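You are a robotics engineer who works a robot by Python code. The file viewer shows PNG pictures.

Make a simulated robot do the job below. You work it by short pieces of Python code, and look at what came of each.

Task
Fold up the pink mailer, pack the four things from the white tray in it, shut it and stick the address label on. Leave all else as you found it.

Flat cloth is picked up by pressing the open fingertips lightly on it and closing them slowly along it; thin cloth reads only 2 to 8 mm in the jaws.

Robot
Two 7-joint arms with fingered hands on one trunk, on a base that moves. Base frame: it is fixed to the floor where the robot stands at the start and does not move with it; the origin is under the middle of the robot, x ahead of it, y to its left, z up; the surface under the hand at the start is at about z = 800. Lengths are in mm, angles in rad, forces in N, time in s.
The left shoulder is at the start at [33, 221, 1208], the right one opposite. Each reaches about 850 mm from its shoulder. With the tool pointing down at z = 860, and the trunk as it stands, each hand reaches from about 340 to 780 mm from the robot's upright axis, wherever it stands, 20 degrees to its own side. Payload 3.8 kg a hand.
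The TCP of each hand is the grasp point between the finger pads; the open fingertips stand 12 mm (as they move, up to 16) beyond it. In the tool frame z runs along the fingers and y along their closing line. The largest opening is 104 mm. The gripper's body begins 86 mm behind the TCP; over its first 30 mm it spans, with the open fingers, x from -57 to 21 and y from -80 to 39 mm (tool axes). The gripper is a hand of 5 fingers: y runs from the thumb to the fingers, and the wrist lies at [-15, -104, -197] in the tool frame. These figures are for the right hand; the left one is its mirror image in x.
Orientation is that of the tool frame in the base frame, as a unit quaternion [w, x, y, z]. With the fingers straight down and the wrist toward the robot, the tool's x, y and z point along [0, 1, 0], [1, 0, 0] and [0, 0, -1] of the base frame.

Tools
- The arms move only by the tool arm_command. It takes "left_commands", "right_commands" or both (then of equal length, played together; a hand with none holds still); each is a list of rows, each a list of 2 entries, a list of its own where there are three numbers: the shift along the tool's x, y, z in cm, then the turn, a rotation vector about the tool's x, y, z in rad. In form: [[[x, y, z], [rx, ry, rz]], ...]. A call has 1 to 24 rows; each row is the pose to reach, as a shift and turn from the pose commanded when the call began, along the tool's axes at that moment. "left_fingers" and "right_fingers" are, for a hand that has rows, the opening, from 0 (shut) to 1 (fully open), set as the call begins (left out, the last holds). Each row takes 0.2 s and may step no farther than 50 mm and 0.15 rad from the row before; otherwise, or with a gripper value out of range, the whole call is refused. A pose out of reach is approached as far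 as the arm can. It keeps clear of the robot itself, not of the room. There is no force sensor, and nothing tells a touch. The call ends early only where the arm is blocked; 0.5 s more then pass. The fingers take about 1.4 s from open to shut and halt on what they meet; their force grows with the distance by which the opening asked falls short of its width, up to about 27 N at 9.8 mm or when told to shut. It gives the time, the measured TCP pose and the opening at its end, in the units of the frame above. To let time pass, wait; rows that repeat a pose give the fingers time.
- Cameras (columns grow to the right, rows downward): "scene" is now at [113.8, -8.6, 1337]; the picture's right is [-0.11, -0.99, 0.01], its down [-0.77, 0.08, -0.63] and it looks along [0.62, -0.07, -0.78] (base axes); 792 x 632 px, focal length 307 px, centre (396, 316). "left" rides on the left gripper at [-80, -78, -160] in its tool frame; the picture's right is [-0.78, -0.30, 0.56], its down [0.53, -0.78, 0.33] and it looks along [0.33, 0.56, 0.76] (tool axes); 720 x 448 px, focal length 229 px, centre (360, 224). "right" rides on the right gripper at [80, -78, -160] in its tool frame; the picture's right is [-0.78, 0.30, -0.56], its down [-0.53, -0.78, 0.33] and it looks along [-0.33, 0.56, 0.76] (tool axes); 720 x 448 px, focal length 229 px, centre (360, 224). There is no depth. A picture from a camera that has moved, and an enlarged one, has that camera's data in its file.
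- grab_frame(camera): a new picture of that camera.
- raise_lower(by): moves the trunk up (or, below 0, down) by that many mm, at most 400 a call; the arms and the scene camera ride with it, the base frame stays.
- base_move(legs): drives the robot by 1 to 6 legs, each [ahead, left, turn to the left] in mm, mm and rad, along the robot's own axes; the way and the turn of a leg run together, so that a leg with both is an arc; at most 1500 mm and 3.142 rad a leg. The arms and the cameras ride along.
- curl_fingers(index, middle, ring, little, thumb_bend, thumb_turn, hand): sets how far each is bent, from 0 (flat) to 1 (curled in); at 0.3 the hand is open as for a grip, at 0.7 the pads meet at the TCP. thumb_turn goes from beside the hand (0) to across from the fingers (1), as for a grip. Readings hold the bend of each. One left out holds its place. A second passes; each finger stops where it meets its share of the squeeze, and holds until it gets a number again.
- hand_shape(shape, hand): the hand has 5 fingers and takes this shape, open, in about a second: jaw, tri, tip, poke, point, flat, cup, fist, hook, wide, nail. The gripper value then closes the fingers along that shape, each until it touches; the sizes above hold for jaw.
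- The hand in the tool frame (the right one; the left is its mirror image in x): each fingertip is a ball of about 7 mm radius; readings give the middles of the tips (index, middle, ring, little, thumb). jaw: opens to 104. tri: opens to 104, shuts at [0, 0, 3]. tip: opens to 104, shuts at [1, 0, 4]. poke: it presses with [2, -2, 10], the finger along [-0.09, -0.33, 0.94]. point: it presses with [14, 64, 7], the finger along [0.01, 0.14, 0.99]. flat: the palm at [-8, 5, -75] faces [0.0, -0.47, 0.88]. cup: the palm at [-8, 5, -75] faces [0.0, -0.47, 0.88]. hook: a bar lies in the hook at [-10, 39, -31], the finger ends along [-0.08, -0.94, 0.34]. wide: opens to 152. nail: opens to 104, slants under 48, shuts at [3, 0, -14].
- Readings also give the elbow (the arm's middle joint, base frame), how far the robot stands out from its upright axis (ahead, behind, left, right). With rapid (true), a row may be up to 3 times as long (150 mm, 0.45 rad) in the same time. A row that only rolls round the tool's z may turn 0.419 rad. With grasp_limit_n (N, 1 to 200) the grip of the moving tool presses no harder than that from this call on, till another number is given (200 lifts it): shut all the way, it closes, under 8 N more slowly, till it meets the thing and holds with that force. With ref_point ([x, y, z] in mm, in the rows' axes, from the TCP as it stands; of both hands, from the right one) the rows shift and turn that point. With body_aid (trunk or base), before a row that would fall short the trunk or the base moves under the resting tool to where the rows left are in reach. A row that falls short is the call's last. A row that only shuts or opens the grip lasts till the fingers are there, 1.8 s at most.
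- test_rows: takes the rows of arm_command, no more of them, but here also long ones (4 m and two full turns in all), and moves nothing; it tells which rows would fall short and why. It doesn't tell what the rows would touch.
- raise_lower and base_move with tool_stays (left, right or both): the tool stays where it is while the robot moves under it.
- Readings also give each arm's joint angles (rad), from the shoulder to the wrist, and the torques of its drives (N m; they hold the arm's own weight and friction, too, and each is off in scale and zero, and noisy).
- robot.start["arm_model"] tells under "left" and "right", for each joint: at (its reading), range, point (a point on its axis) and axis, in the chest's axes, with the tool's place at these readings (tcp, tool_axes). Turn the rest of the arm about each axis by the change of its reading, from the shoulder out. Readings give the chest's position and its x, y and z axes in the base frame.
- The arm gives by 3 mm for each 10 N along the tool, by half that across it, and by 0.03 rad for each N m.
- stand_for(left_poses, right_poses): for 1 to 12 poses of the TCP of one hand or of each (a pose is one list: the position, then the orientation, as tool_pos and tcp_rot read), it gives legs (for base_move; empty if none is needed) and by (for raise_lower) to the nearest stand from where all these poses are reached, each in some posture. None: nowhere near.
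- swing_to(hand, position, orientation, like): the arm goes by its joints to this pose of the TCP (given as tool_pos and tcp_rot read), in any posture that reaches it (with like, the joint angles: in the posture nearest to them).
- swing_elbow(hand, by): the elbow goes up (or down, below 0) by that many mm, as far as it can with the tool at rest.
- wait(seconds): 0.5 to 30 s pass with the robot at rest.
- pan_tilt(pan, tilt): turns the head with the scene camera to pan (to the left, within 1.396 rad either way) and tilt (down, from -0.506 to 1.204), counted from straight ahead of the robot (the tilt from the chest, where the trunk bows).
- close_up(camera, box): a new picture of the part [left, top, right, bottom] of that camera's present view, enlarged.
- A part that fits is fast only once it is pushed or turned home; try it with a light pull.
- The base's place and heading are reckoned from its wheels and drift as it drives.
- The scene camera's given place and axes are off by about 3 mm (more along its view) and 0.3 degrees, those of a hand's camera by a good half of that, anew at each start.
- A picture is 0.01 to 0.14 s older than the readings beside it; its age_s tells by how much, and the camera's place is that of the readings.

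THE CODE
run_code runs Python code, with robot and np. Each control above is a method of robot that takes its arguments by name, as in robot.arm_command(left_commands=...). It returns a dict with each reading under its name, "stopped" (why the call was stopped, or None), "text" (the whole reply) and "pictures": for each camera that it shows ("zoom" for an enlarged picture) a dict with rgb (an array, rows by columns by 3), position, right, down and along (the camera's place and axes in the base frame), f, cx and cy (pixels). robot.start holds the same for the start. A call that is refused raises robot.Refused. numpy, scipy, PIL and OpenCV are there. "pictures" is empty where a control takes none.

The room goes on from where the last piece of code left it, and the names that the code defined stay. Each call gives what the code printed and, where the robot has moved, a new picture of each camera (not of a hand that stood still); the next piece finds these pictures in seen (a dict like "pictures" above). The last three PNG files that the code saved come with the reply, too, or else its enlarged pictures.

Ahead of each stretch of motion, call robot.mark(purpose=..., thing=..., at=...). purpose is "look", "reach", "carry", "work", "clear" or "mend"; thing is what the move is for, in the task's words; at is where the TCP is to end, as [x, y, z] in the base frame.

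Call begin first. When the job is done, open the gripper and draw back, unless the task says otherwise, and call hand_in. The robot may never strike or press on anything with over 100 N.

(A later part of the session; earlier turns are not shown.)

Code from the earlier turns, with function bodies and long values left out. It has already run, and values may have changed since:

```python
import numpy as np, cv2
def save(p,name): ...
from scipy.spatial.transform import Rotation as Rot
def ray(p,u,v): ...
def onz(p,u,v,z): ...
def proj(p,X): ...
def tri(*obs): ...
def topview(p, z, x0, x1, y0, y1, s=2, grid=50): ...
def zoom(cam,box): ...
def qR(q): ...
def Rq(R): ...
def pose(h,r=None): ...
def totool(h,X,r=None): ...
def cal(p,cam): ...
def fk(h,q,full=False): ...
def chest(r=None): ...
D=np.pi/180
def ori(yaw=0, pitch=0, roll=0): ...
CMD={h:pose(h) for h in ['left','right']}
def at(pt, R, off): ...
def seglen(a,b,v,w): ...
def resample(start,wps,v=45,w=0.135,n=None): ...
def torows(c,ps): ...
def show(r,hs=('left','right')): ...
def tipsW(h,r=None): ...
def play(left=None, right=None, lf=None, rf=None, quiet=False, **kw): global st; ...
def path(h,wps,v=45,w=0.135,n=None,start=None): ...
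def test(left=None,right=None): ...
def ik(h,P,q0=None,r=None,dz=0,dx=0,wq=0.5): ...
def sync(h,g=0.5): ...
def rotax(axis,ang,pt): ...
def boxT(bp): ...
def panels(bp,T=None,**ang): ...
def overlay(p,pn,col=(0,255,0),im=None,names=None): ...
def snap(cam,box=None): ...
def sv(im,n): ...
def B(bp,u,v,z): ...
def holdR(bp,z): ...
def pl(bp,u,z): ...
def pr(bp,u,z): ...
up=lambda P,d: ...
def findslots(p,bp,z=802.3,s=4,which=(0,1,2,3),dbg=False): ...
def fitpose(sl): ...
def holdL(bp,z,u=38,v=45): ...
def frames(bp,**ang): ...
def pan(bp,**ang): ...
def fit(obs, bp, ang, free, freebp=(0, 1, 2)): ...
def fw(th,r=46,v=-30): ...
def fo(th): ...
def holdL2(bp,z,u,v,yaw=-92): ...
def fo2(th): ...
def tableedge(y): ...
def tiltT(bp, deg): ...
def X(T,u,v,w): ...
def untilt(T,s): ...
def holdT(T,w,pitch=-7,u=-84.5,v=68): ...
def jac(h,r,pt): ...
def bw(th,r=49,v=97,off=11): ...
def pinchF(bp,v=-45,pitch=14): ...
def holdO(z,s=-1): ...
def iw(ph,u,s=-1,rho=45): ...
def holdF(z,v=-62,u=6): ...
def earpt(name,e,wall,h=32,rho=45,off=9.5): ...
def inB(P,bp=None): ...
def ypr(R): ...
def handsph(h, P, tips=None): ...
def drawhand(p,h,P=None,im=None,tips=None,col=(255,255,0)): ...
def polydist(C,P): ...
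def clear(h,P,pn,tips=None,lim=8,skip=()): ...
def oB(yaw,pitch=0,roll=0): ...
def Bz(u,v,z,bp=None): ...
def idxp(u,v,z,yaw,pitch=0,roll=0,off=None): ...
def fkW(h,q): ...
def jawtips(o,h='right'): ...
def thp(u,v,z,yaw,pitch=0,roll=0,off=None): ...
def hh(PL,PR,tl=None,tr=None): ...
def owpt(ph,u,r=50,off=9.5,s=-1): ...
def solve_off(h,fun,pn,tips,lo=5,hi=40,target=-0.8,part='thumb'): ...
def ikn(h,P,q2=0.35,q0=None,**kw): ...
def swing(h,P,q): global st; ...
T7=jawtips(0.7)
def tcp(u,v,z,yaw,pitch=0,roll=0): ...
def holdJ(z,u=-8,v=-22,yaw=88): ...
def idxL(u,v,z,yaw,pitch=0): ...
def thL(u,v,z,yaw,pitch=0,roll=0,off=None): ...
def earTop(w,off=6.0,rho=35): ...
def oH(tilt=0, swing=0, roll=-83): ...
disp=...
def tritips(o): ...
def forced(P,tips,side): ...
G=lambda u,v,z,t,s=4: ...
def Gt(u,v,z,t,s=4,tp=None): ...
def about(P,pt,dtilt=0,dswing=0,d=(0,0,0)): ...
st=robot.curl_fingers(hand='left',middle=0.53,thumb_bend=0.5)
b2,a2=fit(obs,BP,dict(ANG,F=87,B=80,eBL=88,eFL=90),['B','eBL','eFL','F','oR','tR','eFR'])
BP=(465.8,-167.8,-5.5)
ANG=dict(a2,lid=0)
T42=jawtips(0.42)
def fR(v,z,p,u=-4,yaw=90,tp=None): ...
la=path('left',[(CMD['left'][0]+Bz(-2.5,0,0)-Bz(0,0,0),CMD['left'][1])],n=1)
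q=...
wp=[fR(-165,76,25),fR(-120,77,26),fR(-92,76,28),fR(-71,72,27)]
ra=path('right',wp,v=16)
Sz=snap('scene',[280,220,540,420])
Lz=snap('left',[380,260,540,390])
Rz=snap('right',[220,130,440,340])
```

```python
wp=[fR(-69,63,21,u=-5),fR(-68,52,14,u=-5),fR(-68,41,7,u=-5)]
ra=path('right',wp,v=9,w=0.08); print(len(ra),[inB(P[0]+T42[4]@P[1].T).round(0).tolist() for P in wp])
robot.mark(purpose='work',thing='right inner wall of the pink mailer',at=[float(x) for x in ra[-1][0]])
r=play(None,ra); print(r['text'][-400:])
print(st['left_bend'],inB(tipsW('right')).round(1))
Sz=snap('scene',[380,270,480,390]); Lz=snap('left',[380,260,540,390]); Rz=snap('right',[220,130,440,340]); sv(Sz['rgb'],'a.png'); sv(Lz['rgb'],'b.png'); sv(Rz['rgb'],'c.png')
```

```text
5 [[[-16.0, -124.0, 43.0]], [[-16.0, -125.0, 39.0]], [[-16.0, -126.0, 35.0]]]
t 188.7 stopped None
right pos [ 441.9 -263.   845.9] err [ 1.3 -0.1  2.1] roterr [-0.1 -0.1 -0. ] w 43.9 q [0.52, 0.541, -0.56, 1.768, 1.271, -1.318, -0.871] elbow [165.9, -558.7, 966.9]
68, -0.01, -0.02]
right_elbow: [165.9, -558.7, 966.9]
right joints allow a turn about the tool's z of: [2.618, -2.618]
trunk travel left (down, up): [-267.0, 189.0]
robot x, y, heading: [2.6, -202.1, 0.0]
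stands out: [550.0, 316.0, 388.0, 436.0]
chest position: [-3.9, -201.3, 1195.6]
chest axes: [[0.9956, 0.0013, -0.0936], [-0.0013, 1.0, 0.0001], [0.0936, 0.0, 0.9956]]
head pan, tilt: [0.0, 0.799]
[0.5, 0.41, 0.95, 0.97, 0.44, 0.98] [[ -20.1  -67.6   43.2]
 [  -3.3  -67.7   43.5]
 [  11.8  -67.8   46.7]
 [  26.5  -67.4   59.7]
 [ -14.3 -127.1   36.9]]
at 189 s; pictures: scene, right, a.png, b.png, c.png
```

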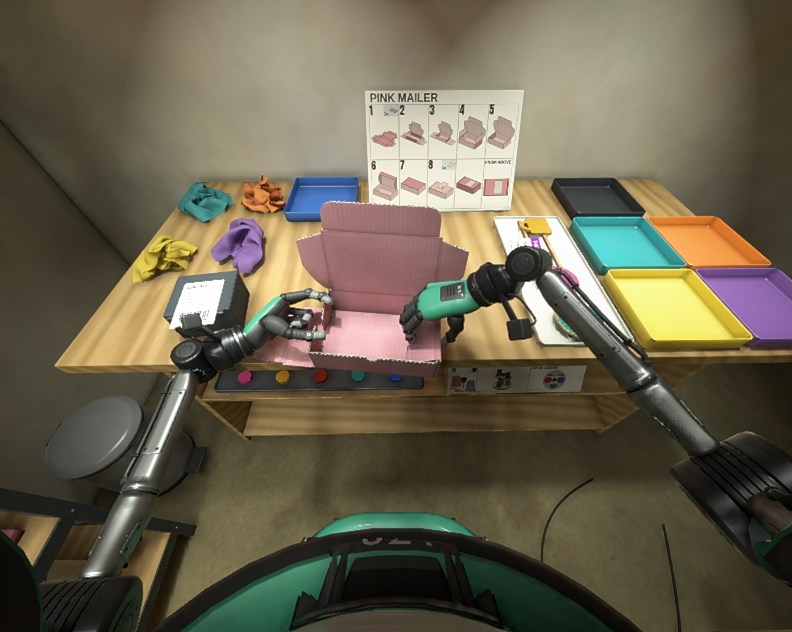

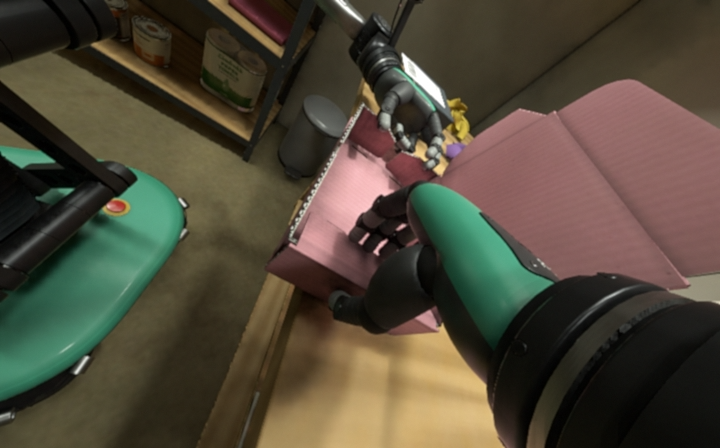

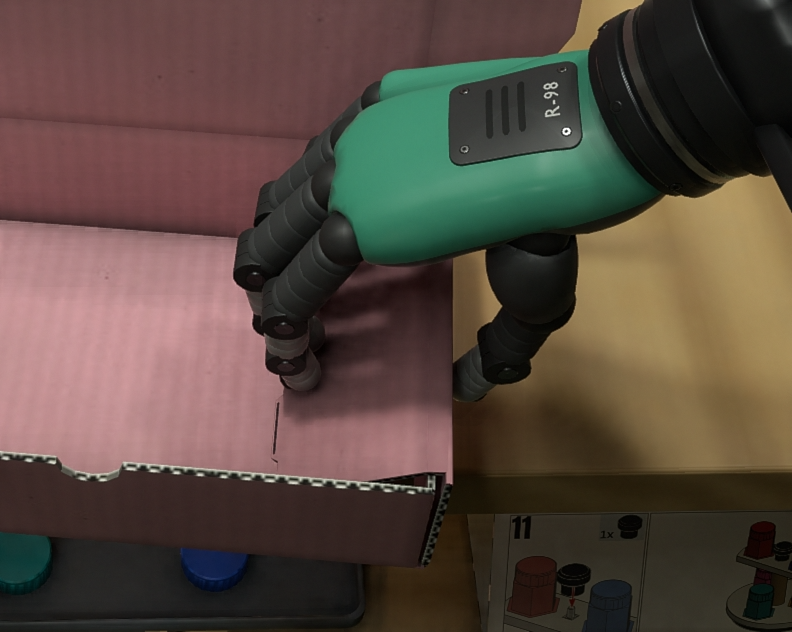

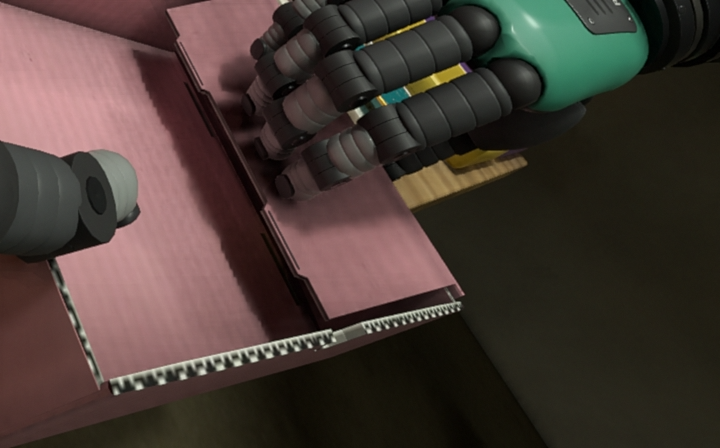

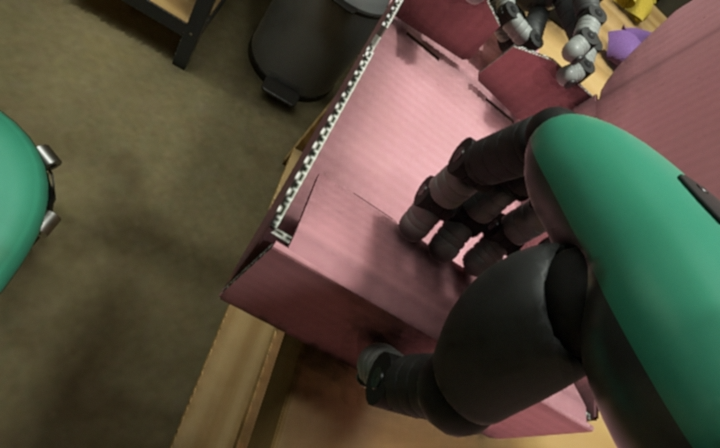

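```python
P0=CMD['right']; print(inB(P0[0]))
wp=[tcp(-16,-104,32,90,4),tcp(-16,-110,27,90,2),tcp(-16,-113.5,25,90,0)]
ra=path('right',wp,n=5)+[wp[-1]]*2
robot.mark(purpose='work',thing='right inner wall of the pink mailer',at=[float(x) for x in ra[-1][0]])
r=play(None,ra,rf=0.0,grasp_limit_n=27); print(r['text'][:200],[k for k in r.keys() if 'left' not in k and 'right' not in k])
print(st['right_bend'],inB(tipsW('right')).round(1))
Sz=snap('scene',[380,270,480,390]); Lz=snap('left',[380,260,540,390]); Rz=snap('right',[220,130,440,340]); sv(Sz['rgb'],'a.png'); sv(Lz['rgb'],'b.png'); sv(Rz['rgb'],'c.png')
```

```text
[[-16.         -97.11250839  41.45547274]]
t 190.6 stopped None
right pos [ 439.7 -278.2  828.2] err [0.7 1.  0.9] roterr [-0.  -0.3  0.2] w 26.3 q [0.55, 0.552, -0.613, 1.758, 1.192, -1.358, -0.836] elbow [172.6, -560.5, 973.2]
time_s: 190.6
left_tool_pos: [476.5, -65.1, 864.6]
left_tcp_rot: [0.481, 0.556, 0.498, -0.46]
left_gripper_width: 59.1
left_shape: fingers
left_bend: [0.5, 0.41, 0.95, 0.97, 0.44, 0.98]
left_fingertip ['stopped', 'text', 'time_s', 'robot x, y, heading', 'stands out', 'chest position', 'chest axes', 'head pan, tilt', 'pictures']
[0.6, 0.59, 0.6, 0.64, 0.62, 1.0] [[ -21.4  -92.4   21.6]
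 [  -4.5  -91.3   21.5]
 [  11.4  -91.8   26.3]
 [  27.9  -94.6   38.4]
 [ -15.7 -126.3   25. ]]
at 191 s; pictures: scene, right, a.png, b.png, c.png
```

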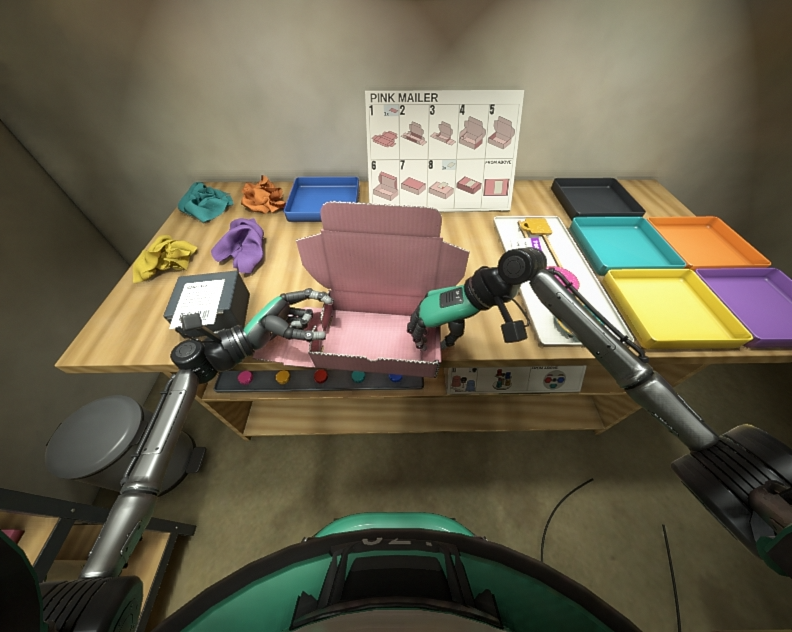

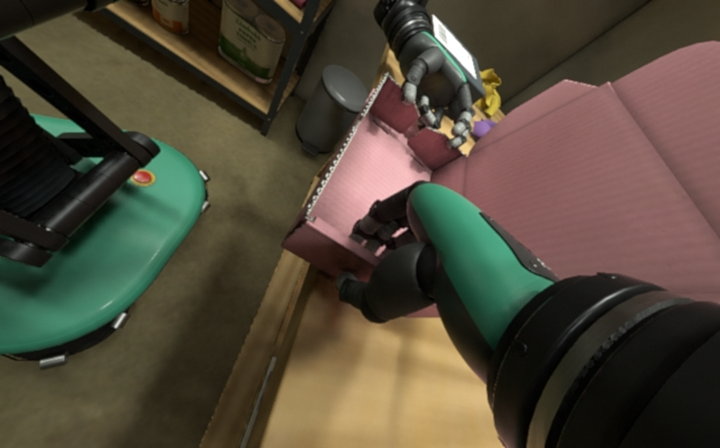

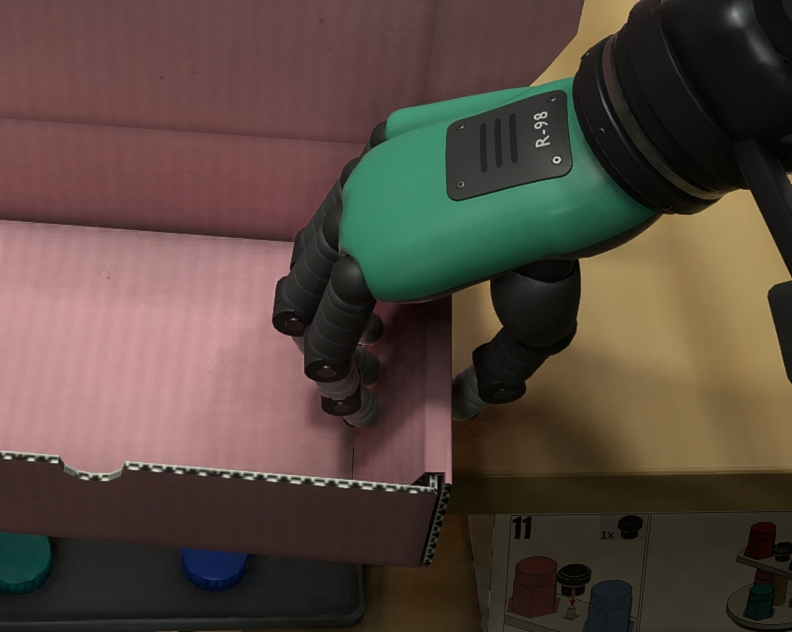

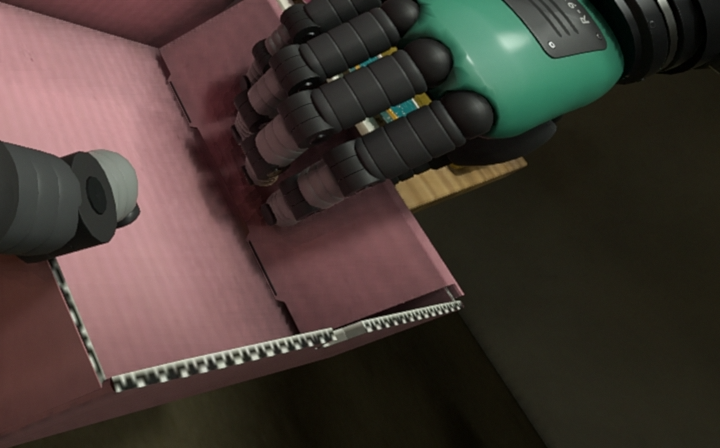

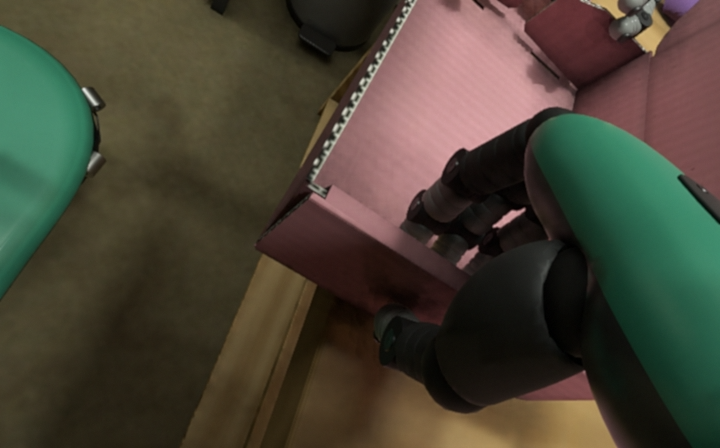

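```python
ra=path('right',[tcp(-16,-118,24,90,0)],n=2); ra+=[ra[-1]]*2
robot.mark(purpose='work',thing='right inner wall of the pink mailer',at=[float(x) for x in ra[-1][0]])
r=play(None,ra,rf=0.0); print(r['text'][:60], [l for l in r['text'].split('\n') if not l.startswith(('left','right'))])
print(st['right_bend'],inB(tipsW('right')).round(1))
Sz=snap('scene',[380,270,480,390]); Lz=snap('left',[380,260,540,390]); Rz=snap('right',[220,130,440,340]); sv(Sz['rgb'],'a.png'); sv(Lz['rgb'],'b.png'); sv(Rz['rgb'],'c.png')
```

```text
t 191.9 stopped None
right pos [ 440.2 -280.8  828.2] err [1.6 2.9 1.9] roterr [ 0.3 -0.4  0.2] w 22.3 q [0.545, 0.562, -0.604, 1.761, 1.203, -1.356, -0.846] elbow [170.4, -564.2, 971.1]
time_s: 191.9
left_tool_pos: [476.7, -65.1, 864.4]
left_tcp_ ['time_s: 191.9', 'trunk travel left (down, up): [-267.0, 189.0]', 'robot x, y, heading: [2.6, -202.1, 0.0]', 'stands out: [551.0, 316.0, 388.0, 441.0]', 'chest position: [-2.6, -200.5, 1195.9]', 'chest axes: [[0.9956, 0.0012, -0.0937], [-0.0013, 1.0, -0.0005], [0.0937, 0.0006, 0.9956]]', 'head pan, tilt: [0.0, 0.799]']
[0.6, 0.6, 0.61, 0.65, 0.62, 1.0] [[ -20.7  -96.1   21.2]
 [  -3.8  -94.7   22.2]
 [  13.5  -95.3   26.1]
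 [  28.1  -97.8   38.4]
 [ -15.2 -128.3   25.1]]
at 192 s; pictures: scene, right, a.png, b.png, c.png
```

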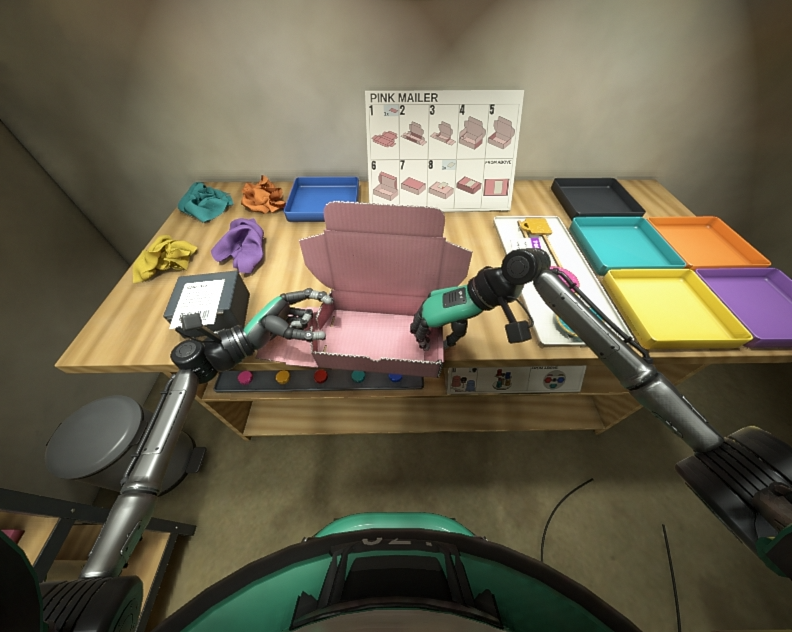

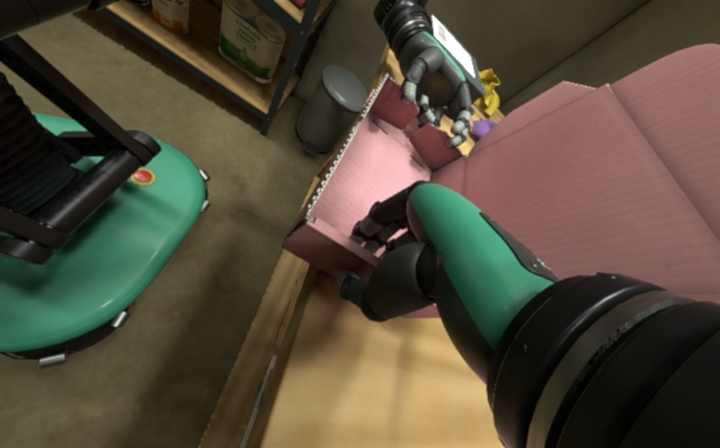

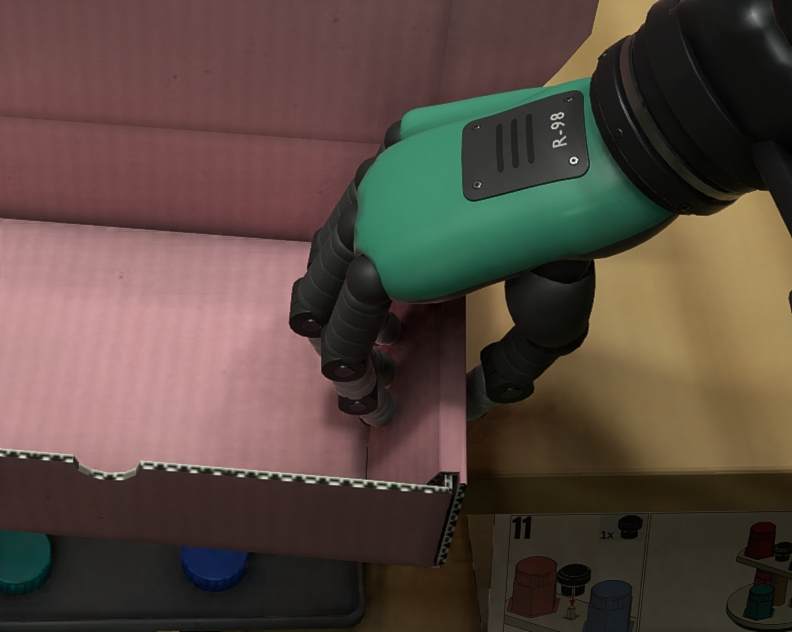

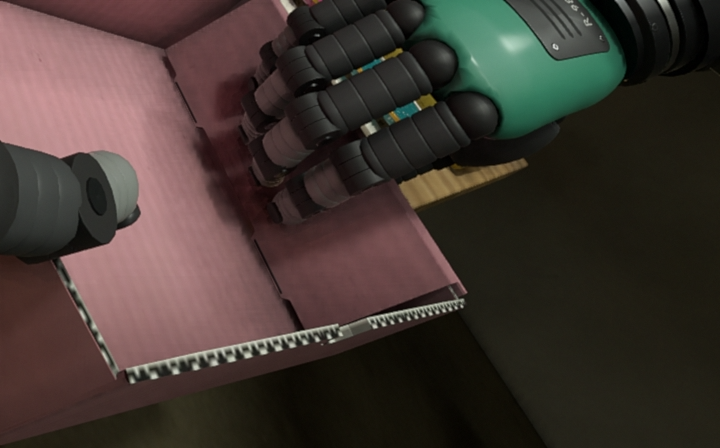

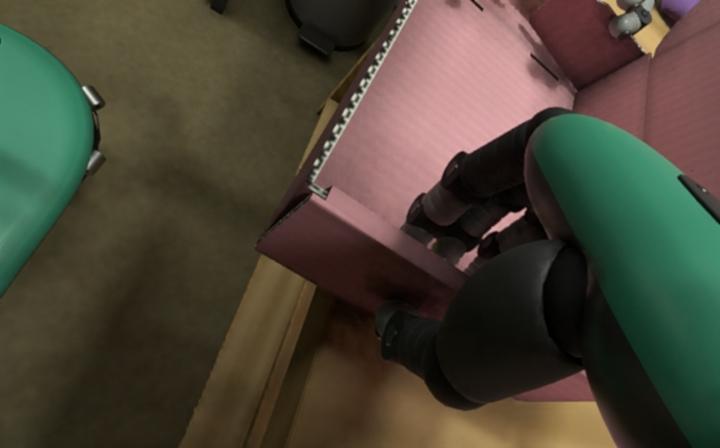

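```python
a=snap('right',[290,195,350,260]); b=snap('left',[425,315,465,365]); c=snap('scene',[415,335,455,380]); sv(a['rgb'],'a.png'); sv(b['rgb'],'b.png'); sv(c['rgb'],'c.png')
print(st['right_joint torques'],st['right_fingertips'])
```

```text
[6.91, 3.93, 4.07, 3.38, -0.17, -0.51, -0.07] [[6.0, 18.8, 4.8], [-10.9, 20.2, 3.9], [-28.2, 19.5, 0.1], [-42.9, 17.0, -12.1], [0.6, -13.4, 0.7]]
at 192 s; pictures: a.png, b.png, c.png
```

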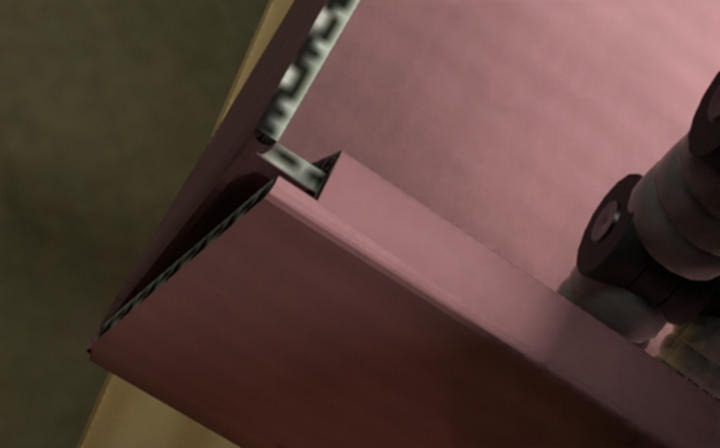

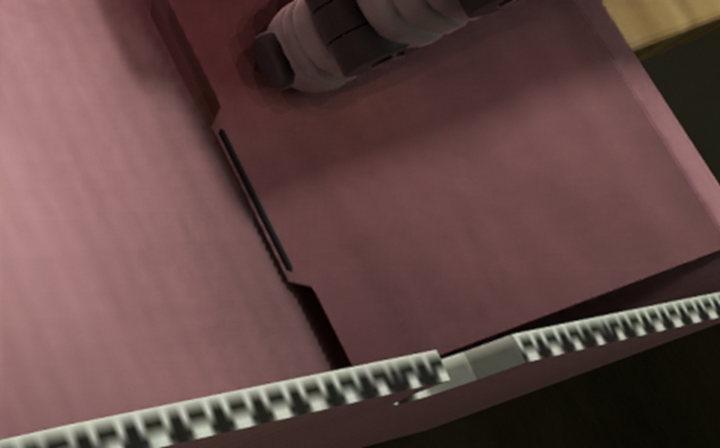

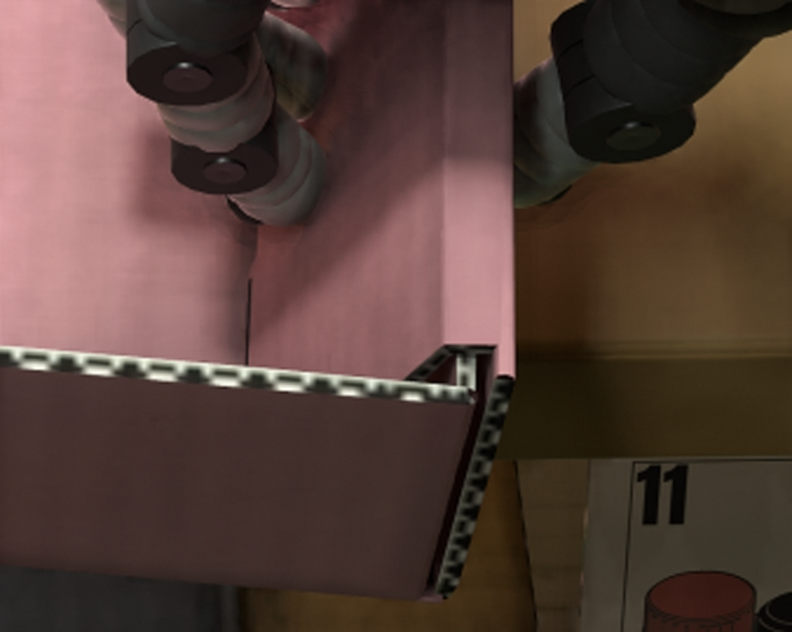

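```python
def rotabout(P,pt,axis,deg,d=(0,0,0)):
    M=Rot.from_rotvec(np.array(axis,float)/np.linalg.norm(axis)*deg*D).as_matrix(); return (pt+M@(P[0]-pt)+np.array(d),M@P[1])
U=Bz(1,0,0)-Bz(0,0,0); V=Bz(0,1,0)-Bz(0,0,0)
P1=rotabout(CMD['right'],tipsW('right')[4],U,10,d=V*1.0+np.array([0,0,1.5])); print(ypr(P1[1]))
ra=path('right',[P1],n=4); ra+=[ra[-1]]
robot.mark(purpose='work',thing='right inner wall of the pink mailer',at=[float(x) for x in ra[-1][0]])
r=play(None,ra,rf=0.0,grasp_limit_n=200); print([l for l in r['text'].split('\n') if not l.startswith(('left','right'))])
print(st['right_bend'],inB(tipsW('right')).round(1))
a=snap('right',[250,160,400,290]); b=snap('left',[405,285,485,375]); c=snap('scene',[400,310,470,385]); sv(a['rgb'],'a.png'); sv(b['rgb'],'b.png'); sv(c['rgb'],'c.png')
```

```text
[84.5 10.  -0. ]
t 193.4 stopped None
right pos [ 439.2 -286.1  829.7] err [ 0.5 -3.4  0.1] roterr [-0.2 -0.2 -0.3] w 16.0 q [0.452, 0.583, -0.506, 1.747, 1.346, -1.276, -0.979] elbow [149.2, -570.0, 964.2]
['time_s: 193.4', 'trunk travel left (down, up): [-267.0, 189.0]', 'robot x, y, heading: [2.6, -202.2, 0.0]', 'stands out: [551.0, 316.0, 388.0, 448.0]', 'chest position: [-3.3, -201.5, 1196.0]', 'chest axes: [[0.9956, 0.001, -0.0936], [-0.001, 1.0, 0.0005], [0.0936, -0.0004, 0.9956]]', 'head pan, tilt: [0.0, 0.799]']
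[0.68, 0.68, 0.66, 0.67, 0.65, 1.0] [[ -22.5 -109.    26.3]
 [  -3.9 -108.9   27.7]
 [  11.5 -106.3   31.3]
 [  27.3 -108.6   42. ]
 [ -16.8 -127.3   27.4]]
at 193 s; pictures: scene, right, a.png, b.png, c.png
```

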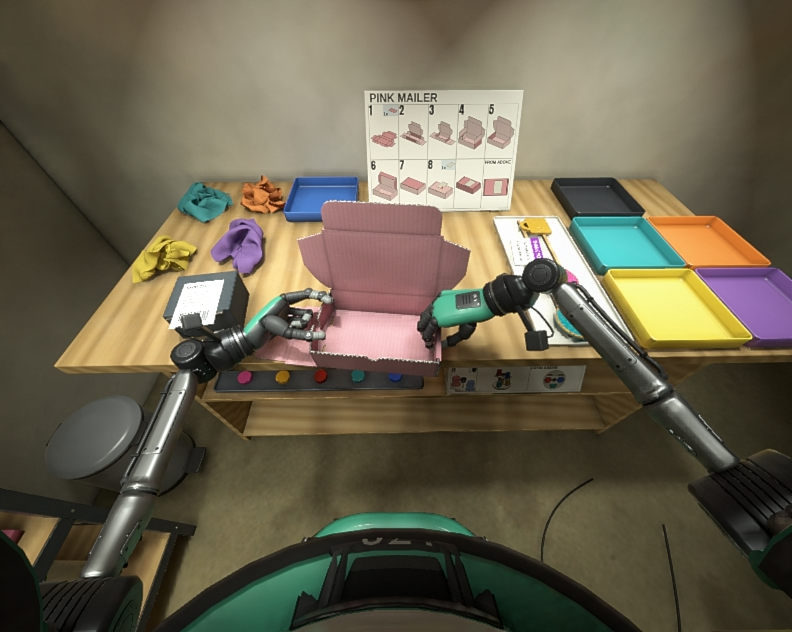

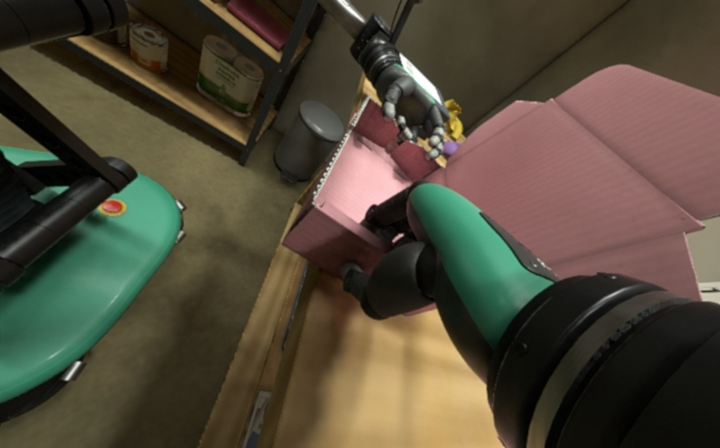

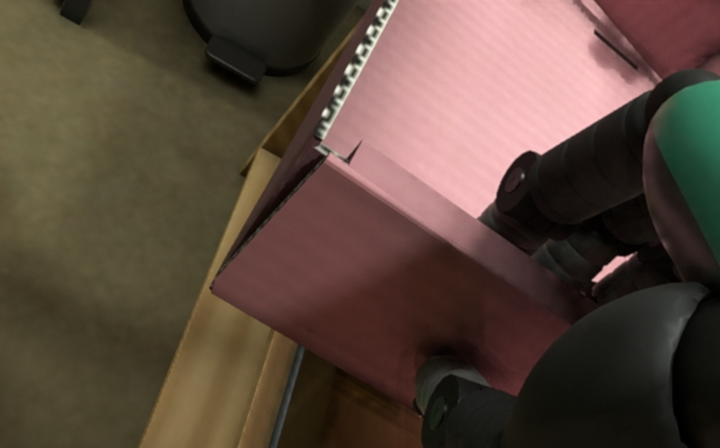

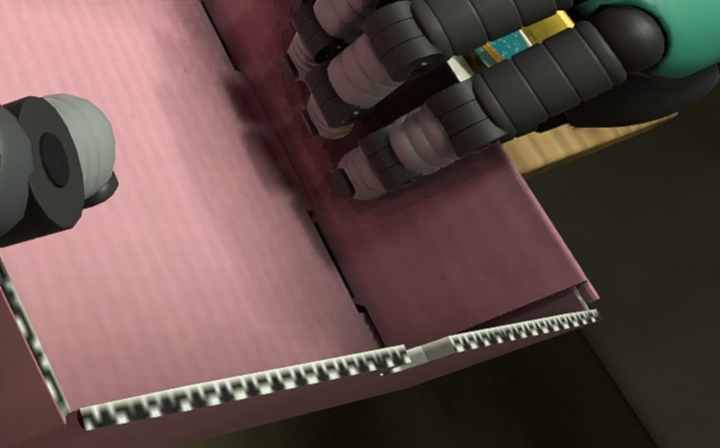

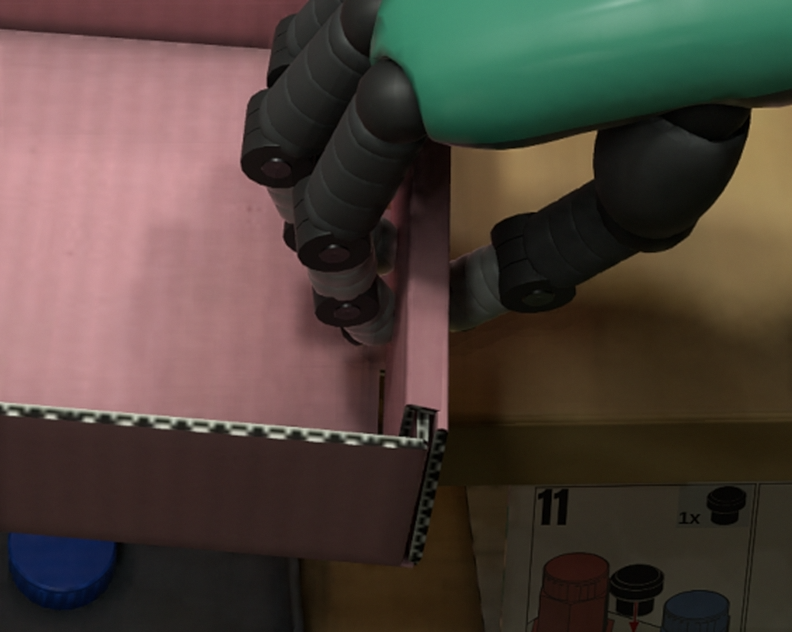

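```python
P1=rotabout(CMD['right'],tipsW('right')[4],U,-15,d=-V*2.0+np.array([0,0,-4.5])); print(ypr(P1[1]))
ra=path('right',[P1],n=4)
robot.mark(purpose='work',thing='right inner wall of the pink mailer',at=[float(x) for x in ra[-1][0]])
r=play(None,ra); print([l for l in r['text'].split('\n') if not l.startswith(('left','right'))])
print(st['right_bend'],inB(tipsW('right')).round(1))
a=snap('right',[250,160,400,290]); b=snap('left',[405,285,485,375]); c=snap('scene',[400,310,470,385]); sv(a['rgb'],'a.png'); sv(b['rgb'],'b.png'); sv(c['rgb'],'c.png')
```

```text
[84.5 -5.   0. ]
t 194.6 stopped None
right pos [ 437.8 -284.1  825.7] err [-0.6  1.   3.3] roterr [ 0.5 -0.3  0. ] w 12.0 q [0.585, 0.555, -0.653, 1.759, 1.14, -1.401, -0.789] elbow [180.3, -556.3, 976.2]
['time_s: 194.6', 'trunk travel left (down, up): [-267.0, 189.0]', 'robot x, y, heading: [2.6, -202.0, 0.0]', 'stands out: [551.0, 316.0, 388.0, 438.0]', 'chest position: [-4.0, -201.2, 1195.5]', 'chest axes: [[0.9957, 0.0013, -0.093], [-0.0013, 1.0, 0.0], [0.093, 0.0001, 0.9957]]', 'head pan, tilt: [0.0, 0.799]']
[0.68, 0.68, 0.68, 0.7, 0.66, 1.0] [[ -24.1 -107.8   19.5]
 [  -5.5 -107.3   20.9]
 [  10.4 -106.5   23.9]
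 [  24.6 -106.7   35.6]
 [ -18.3 -124.9   24.1]]
at 195 s; pictures: scene, right, a.png, b.png, c.png
```

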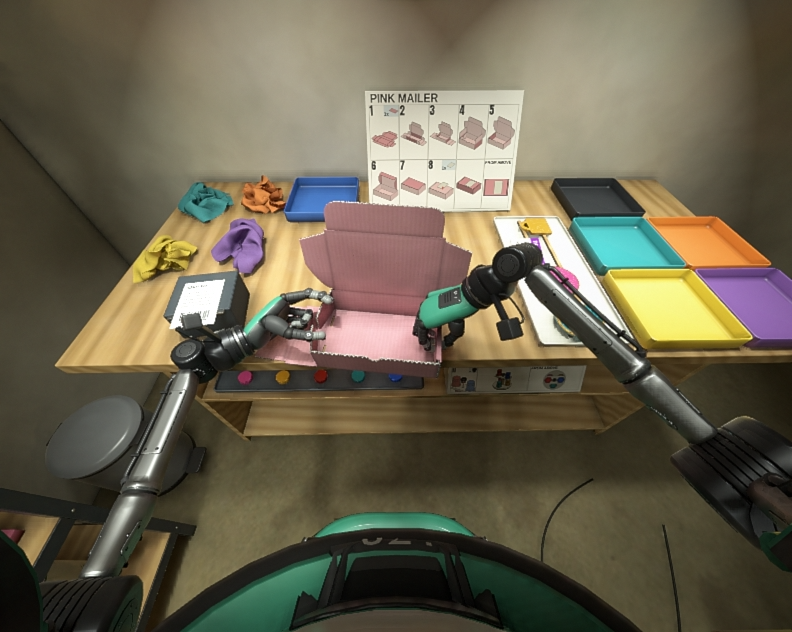

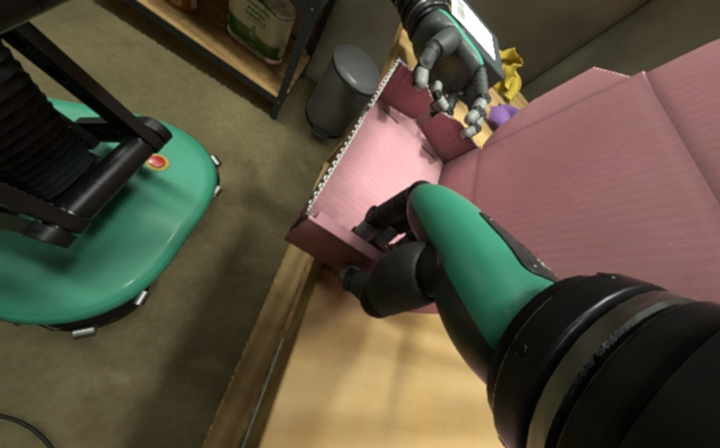

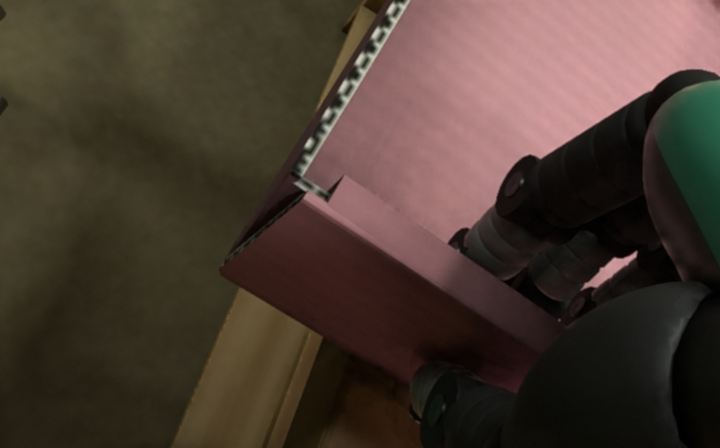

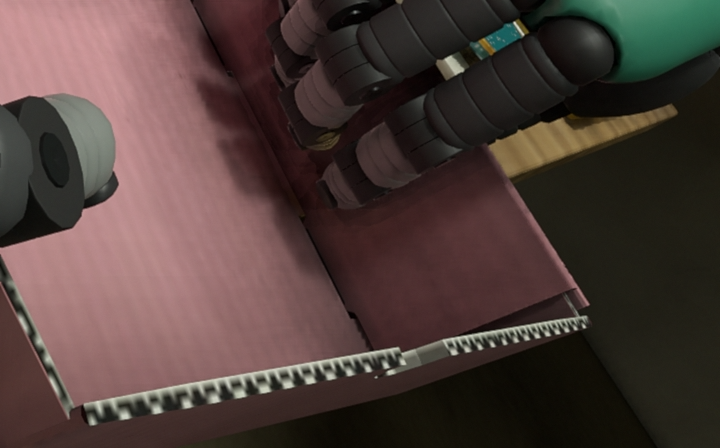

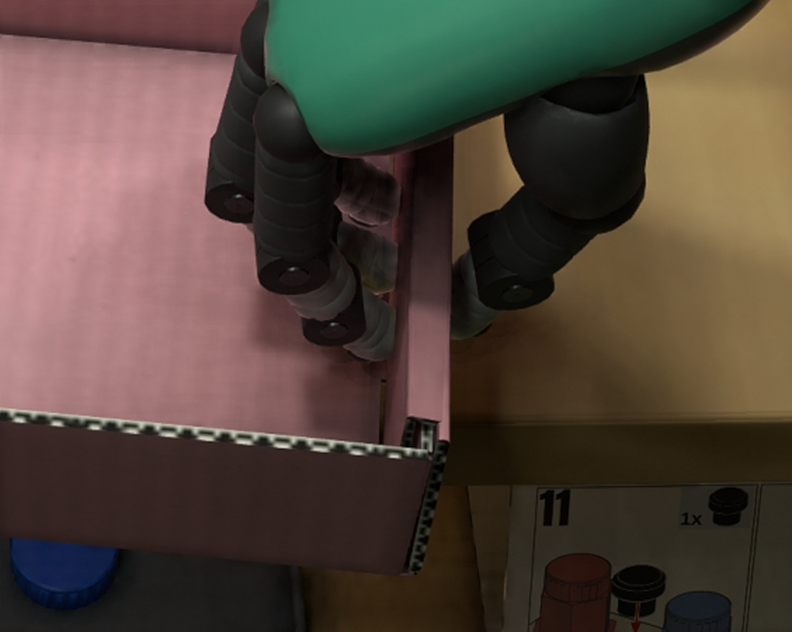

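```python
print(st['text'])
Sz=snap('scene',[240,220,500,420]); sv(Sz['rgb'],'a.png')
ANG=dict(F=88,B=88,lid=-2,eFR=90,eBR=90,oR=90,tR=90,iR=90,eFL=80,eBL=82)
sv(overlay(Sz,pan(BP,**ANG)),'b.png')
```

```text
time_s: 194.6
left_tool_pos: [476.5, -65.3, 864.6]
left_tcp_rot: [0.481, 0.556, 0.499, -0.459]
left_gripper_width: 59.5
left_shape: fingers
left_bend: [0.5, 0.39, 0.95, 0.97, 0.44, 0.98]
left_fingertips: [[-8.0, 33.2, 4.1], [8.4, 46.1, 3.7], [25.3, -7.2, -56.5], [37.0, -7.7, -62.9], [-1.7, -40.4, 3.8]]
left_joint angles: [0.058, 0.283, 0.065, 1.532, 1.834, -1.03, -0.168]
left_joint torques: [3.22, 3.6, -0.22, 2.63, -1.93, -0.01, -0.14]
left_elbow: [56.3, 102.9, 911.0]
right_tool_pos: [437.8, -284.1, 825.7]
right_tcp_rot: [0.0, 0.048, 0.998, -0.039]
right_gripper_width: 12.0
right_shape: jaw
right_bend: [0.68, 0.68, 0.68, 0.7, 0.66, 1.0]
right_fingertips: [[7.4, 10.9, 3.0], [-11.2, 11.3, 1.7], [-27.1, 11.9, -1.3], [-41.4, 10.8, -12.9], [1.6, -6.5, -0.2]]
right_joint angles: [0.585, 0.555, -0.653, 1.759, 1.14, -1.401, -0.789]
right_joint torques: [6.92, 2.58, 2.91, 3.23, -0.37, -0.02, -0.12]
right_elbow: [180.3, -556.3, 976.2]
right joints allow a turn about the tool's z of: [2.618, -2.618]
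trunk travel left (down, up): [-267.0, 189.0]
robot x, y, heading: [2.6, -202.0, 0.0]
stands out: [551.0, 316.0, 388.0, 438.0]
chest position: [-4.0, -201.2, 1195.5]
chest axes: [[0.9957, 0.0013, -0.093], [-0.0013, 1.0, 0.0], [0.093, 0.0001, 0.9957]]
head pan, tilt: [0.0, 0.799]
at 195 s; pictures: a.png, b.png
```

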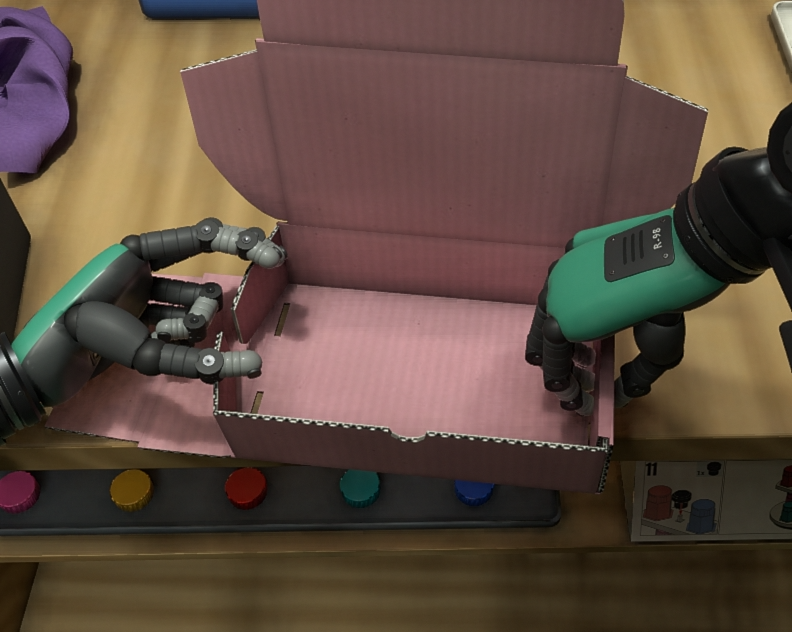

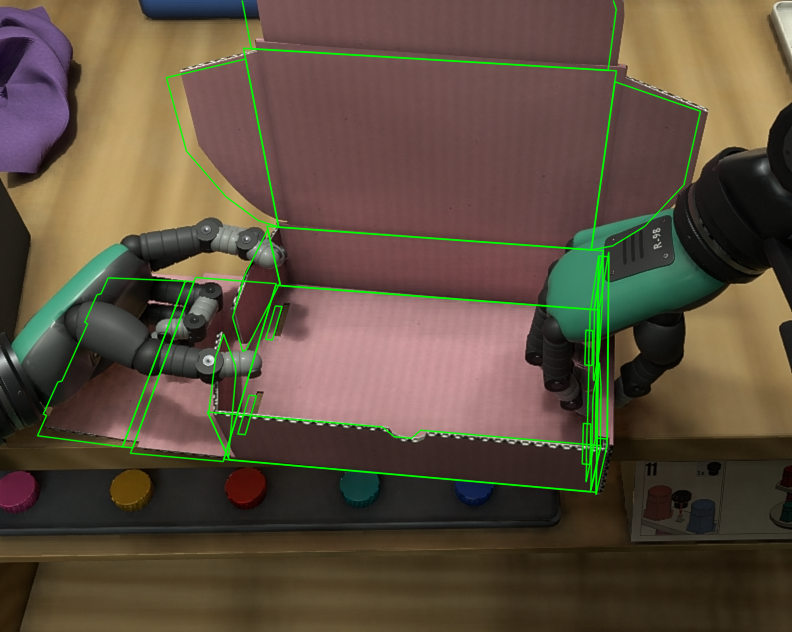

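```python
obs=[(Sz,283,319,'floor',37.6,109.5),(Sz,215,411,'F',-130.5,112.5),(Sz,599,449,'F',-130.5,-112.5),(Sz,234,456,'F',-71,112.5,-1.5),(Sz,48,426,'iL',-66,238.5),(Sz,137,447,'oL',-72.5,175.5),(Sz,626,66,'lid',268,-104.5),(Sz,256,40,'lid',268,104.5),(Sz,277,223,'eBL',128,112.5)]
b2,a2=fit(obs,BP,ANG,['F','B','lid'])
BP0=tuple(b2[:3]); BP=BP0; ANG=a2
def carry(P,b0,b1):
    M=boxT(b1)@np.linalg.inv(boxT(b0)); return (M[:3,:3]@P[0]+M[:3,3],M[:3,:3]@P[1])
BP1=(455,-205,1.5)
Pr=up(carry(CMD['right'],BP0,BP1),3.3)
l1=[up(CMD['left'],18),(CMD['left'][0]+[-8,15,42],CMD['left'][1])]
BP=BP1
TL10=jawtips(1.0,'left')
def thL1(u,v,z,yaw,pitch,roll=0): return at(Bz(u,v,z),oB(yaw,pitch,roll),TL10[4])
preL=thL1(-62,262,40,-68,52)
l2=path('left',[preL],start=l1[-1],v=40,w=0.14); print(len(l2))
r2=[CMD['right']]*2+path('right',[up(CMD['right'],3.3),Pr],n=5)
q=None
for i,P in enumerate(l1+l2):
    q,e,pts=ik('left',P,q); bb=BP0 if i<4 else BP1
    print(q.round(2),round(e,1),pts[3].round(0),clear('left',P,pan(bb,**ANG),lim=10),clear('left',P,disp,lim=25),clear('left',P,disp,TL10,lim=25))
test(l1+l2,r2+[r2[-1]]*(len(l2)+2-len(r2)))
```

```text
bp [ 468.  -171.9   -6.5  802.3    0.     0. ] {'F': 85.3, 'B': 86.0, 'lid': -0.9} res [1.1 1.4 3.6 0.5 1.6 0.8 0.1 0.3 0.3]
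11
[ 0.05  0.3   0.06  1.58  1.82 -1.02 -0.09] 0.0 [ 54. 109. 913.] {'eBL': ('middle', 6.6)} {'label': ('wrist', 20.7)} {'label': ('wrist', 20.7)}
[ 0.02  0.34  0.09  1.66  1.83 -1.02 -0.02] 0.0 [ 45. 121. 917.] {} {'label': ('wrist', 24.9)} {'label': ('wrist', 24.9)}
[ 0.02  0.34  0.12  1.66  1.85 -1.06 -0.17] 0.0 [ 43. 121. 916.] {} {} {}
[ 0.01  0.34  0.15  1.66  1.86 -1.1  -0.3 ] 0.0 [ 42. 121. 916.] {} {} {}
[ 0.    0.34  0.18  1.66  1.87 -1.14 -0.44] 0.0 [ 40. 121. 916.] {} {} {}
[-0.    0.33  0.2   1.67  1.89 -1.18 -0.57] 0.0 [ 38. 122. 917.] {} {} {}
[-0.01  0.34  0.22  1.67  1.9  -1.22 -0.7 ] 0.0 [ 36. 122. 917.] {} {} {}
[-0.02  0.34  0.25  1.68  1.9  -1.26 -0.83] 0.0 [ 33. 123. 917.] {} {} {}
[-0.03  0.34  0.27  1.69  1.91 -1.3  -0.96] 0.0 [ 30. 124. 918.] {} {} {}
[-0.04  0.34  0.3   1.7   1.92 -1.34 -1.08] 0.0 [ 27. 125. 918.] {} {} {}
[-0.05  0.34  0.32  1.71  1.92 -1.38 -1.2 ] 0.0 [ 23. 126. 919.] {} {} {}
[-0.07  0.34  0.35  1.73  1.92 -1.41 -1.33] 0.0 [ 19. 127. 919.] {} {} {}
[-0.09  0.34  0.37  1.75  1.92 -1.45 -1.45] 0.0 [ 14. 127. 920.] {} {} {}
every row is in reach
left fingertips at the last pose, as now bent (base frame): [[401.0, -2.0, 914.0], [419.0, -4.0, 925.0], [402.0, 77.0, 919.0], [411.0, 87.0, 923.0], [388.0, 42.0, 855.0]]
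right fingertips at the last pose, as now bent (base frame): [[434.0, -311.0, 822.0], [452.0, -309.0, 823.0], [468.0, -308.0, 826.0], [483.0, -307.0, 838.0], [441.0, -328.0, 826.0]]
at 195 s; pictures: scene
```

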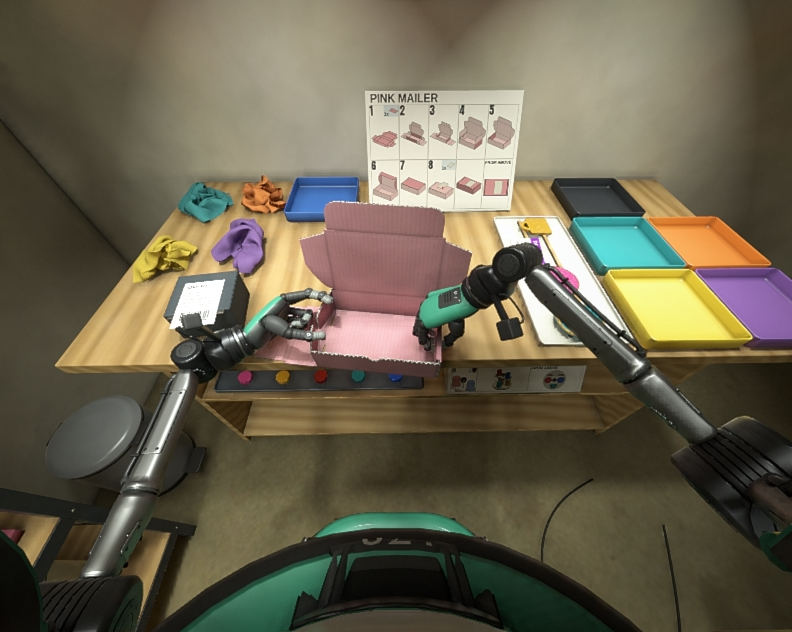

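```python
r2=[CMD['right']]*3+path('right',[up(CMD['right'],3.3),Pr],n=6)
robot.mark(purpose='carry',thing='pink mailer (left flap over the table edge)',at=[float(x) for x in Pr[0]])
r=play(l1+l2,r2)
robot.mark(purpose='reach',thing='left inner wall of the pink mailer',at=[float(x) for x in preL[0]])
st=robot.hand_shape(shape='jaw',hand='left')
Sz=snap('scene',[240,220,520,430]); sv(Sz['rgb'],'a.png'); sv(overlay(Sz,pan(BP,**ANG)),'b.png'); Lp=snap('left')
```

```text
t 198.4 stopped None
left pos [397.7  21.  890.2] err [-2.6 -1.9 -0.6] roterr [ 0.  -0.1  0. ] w 61.2 q [-0.094, 0.328, 0.379, 1.759, 1.915, -1.452, -1.452] elbow [13.1, 125.4, 917.2]
right pos [ 442.1 -320.   825.7] err [ 0.7  1.2 -0. ] roterr [0.3 0.  0.1] w 9.6 q [0.607, 0.607, -0.625, 1.705, 1.257, -1.466, -0.99] elbow [181.8, -575.2, 984.8]
at 200 s; pictures: scene, right, left, a.png, b.png
```

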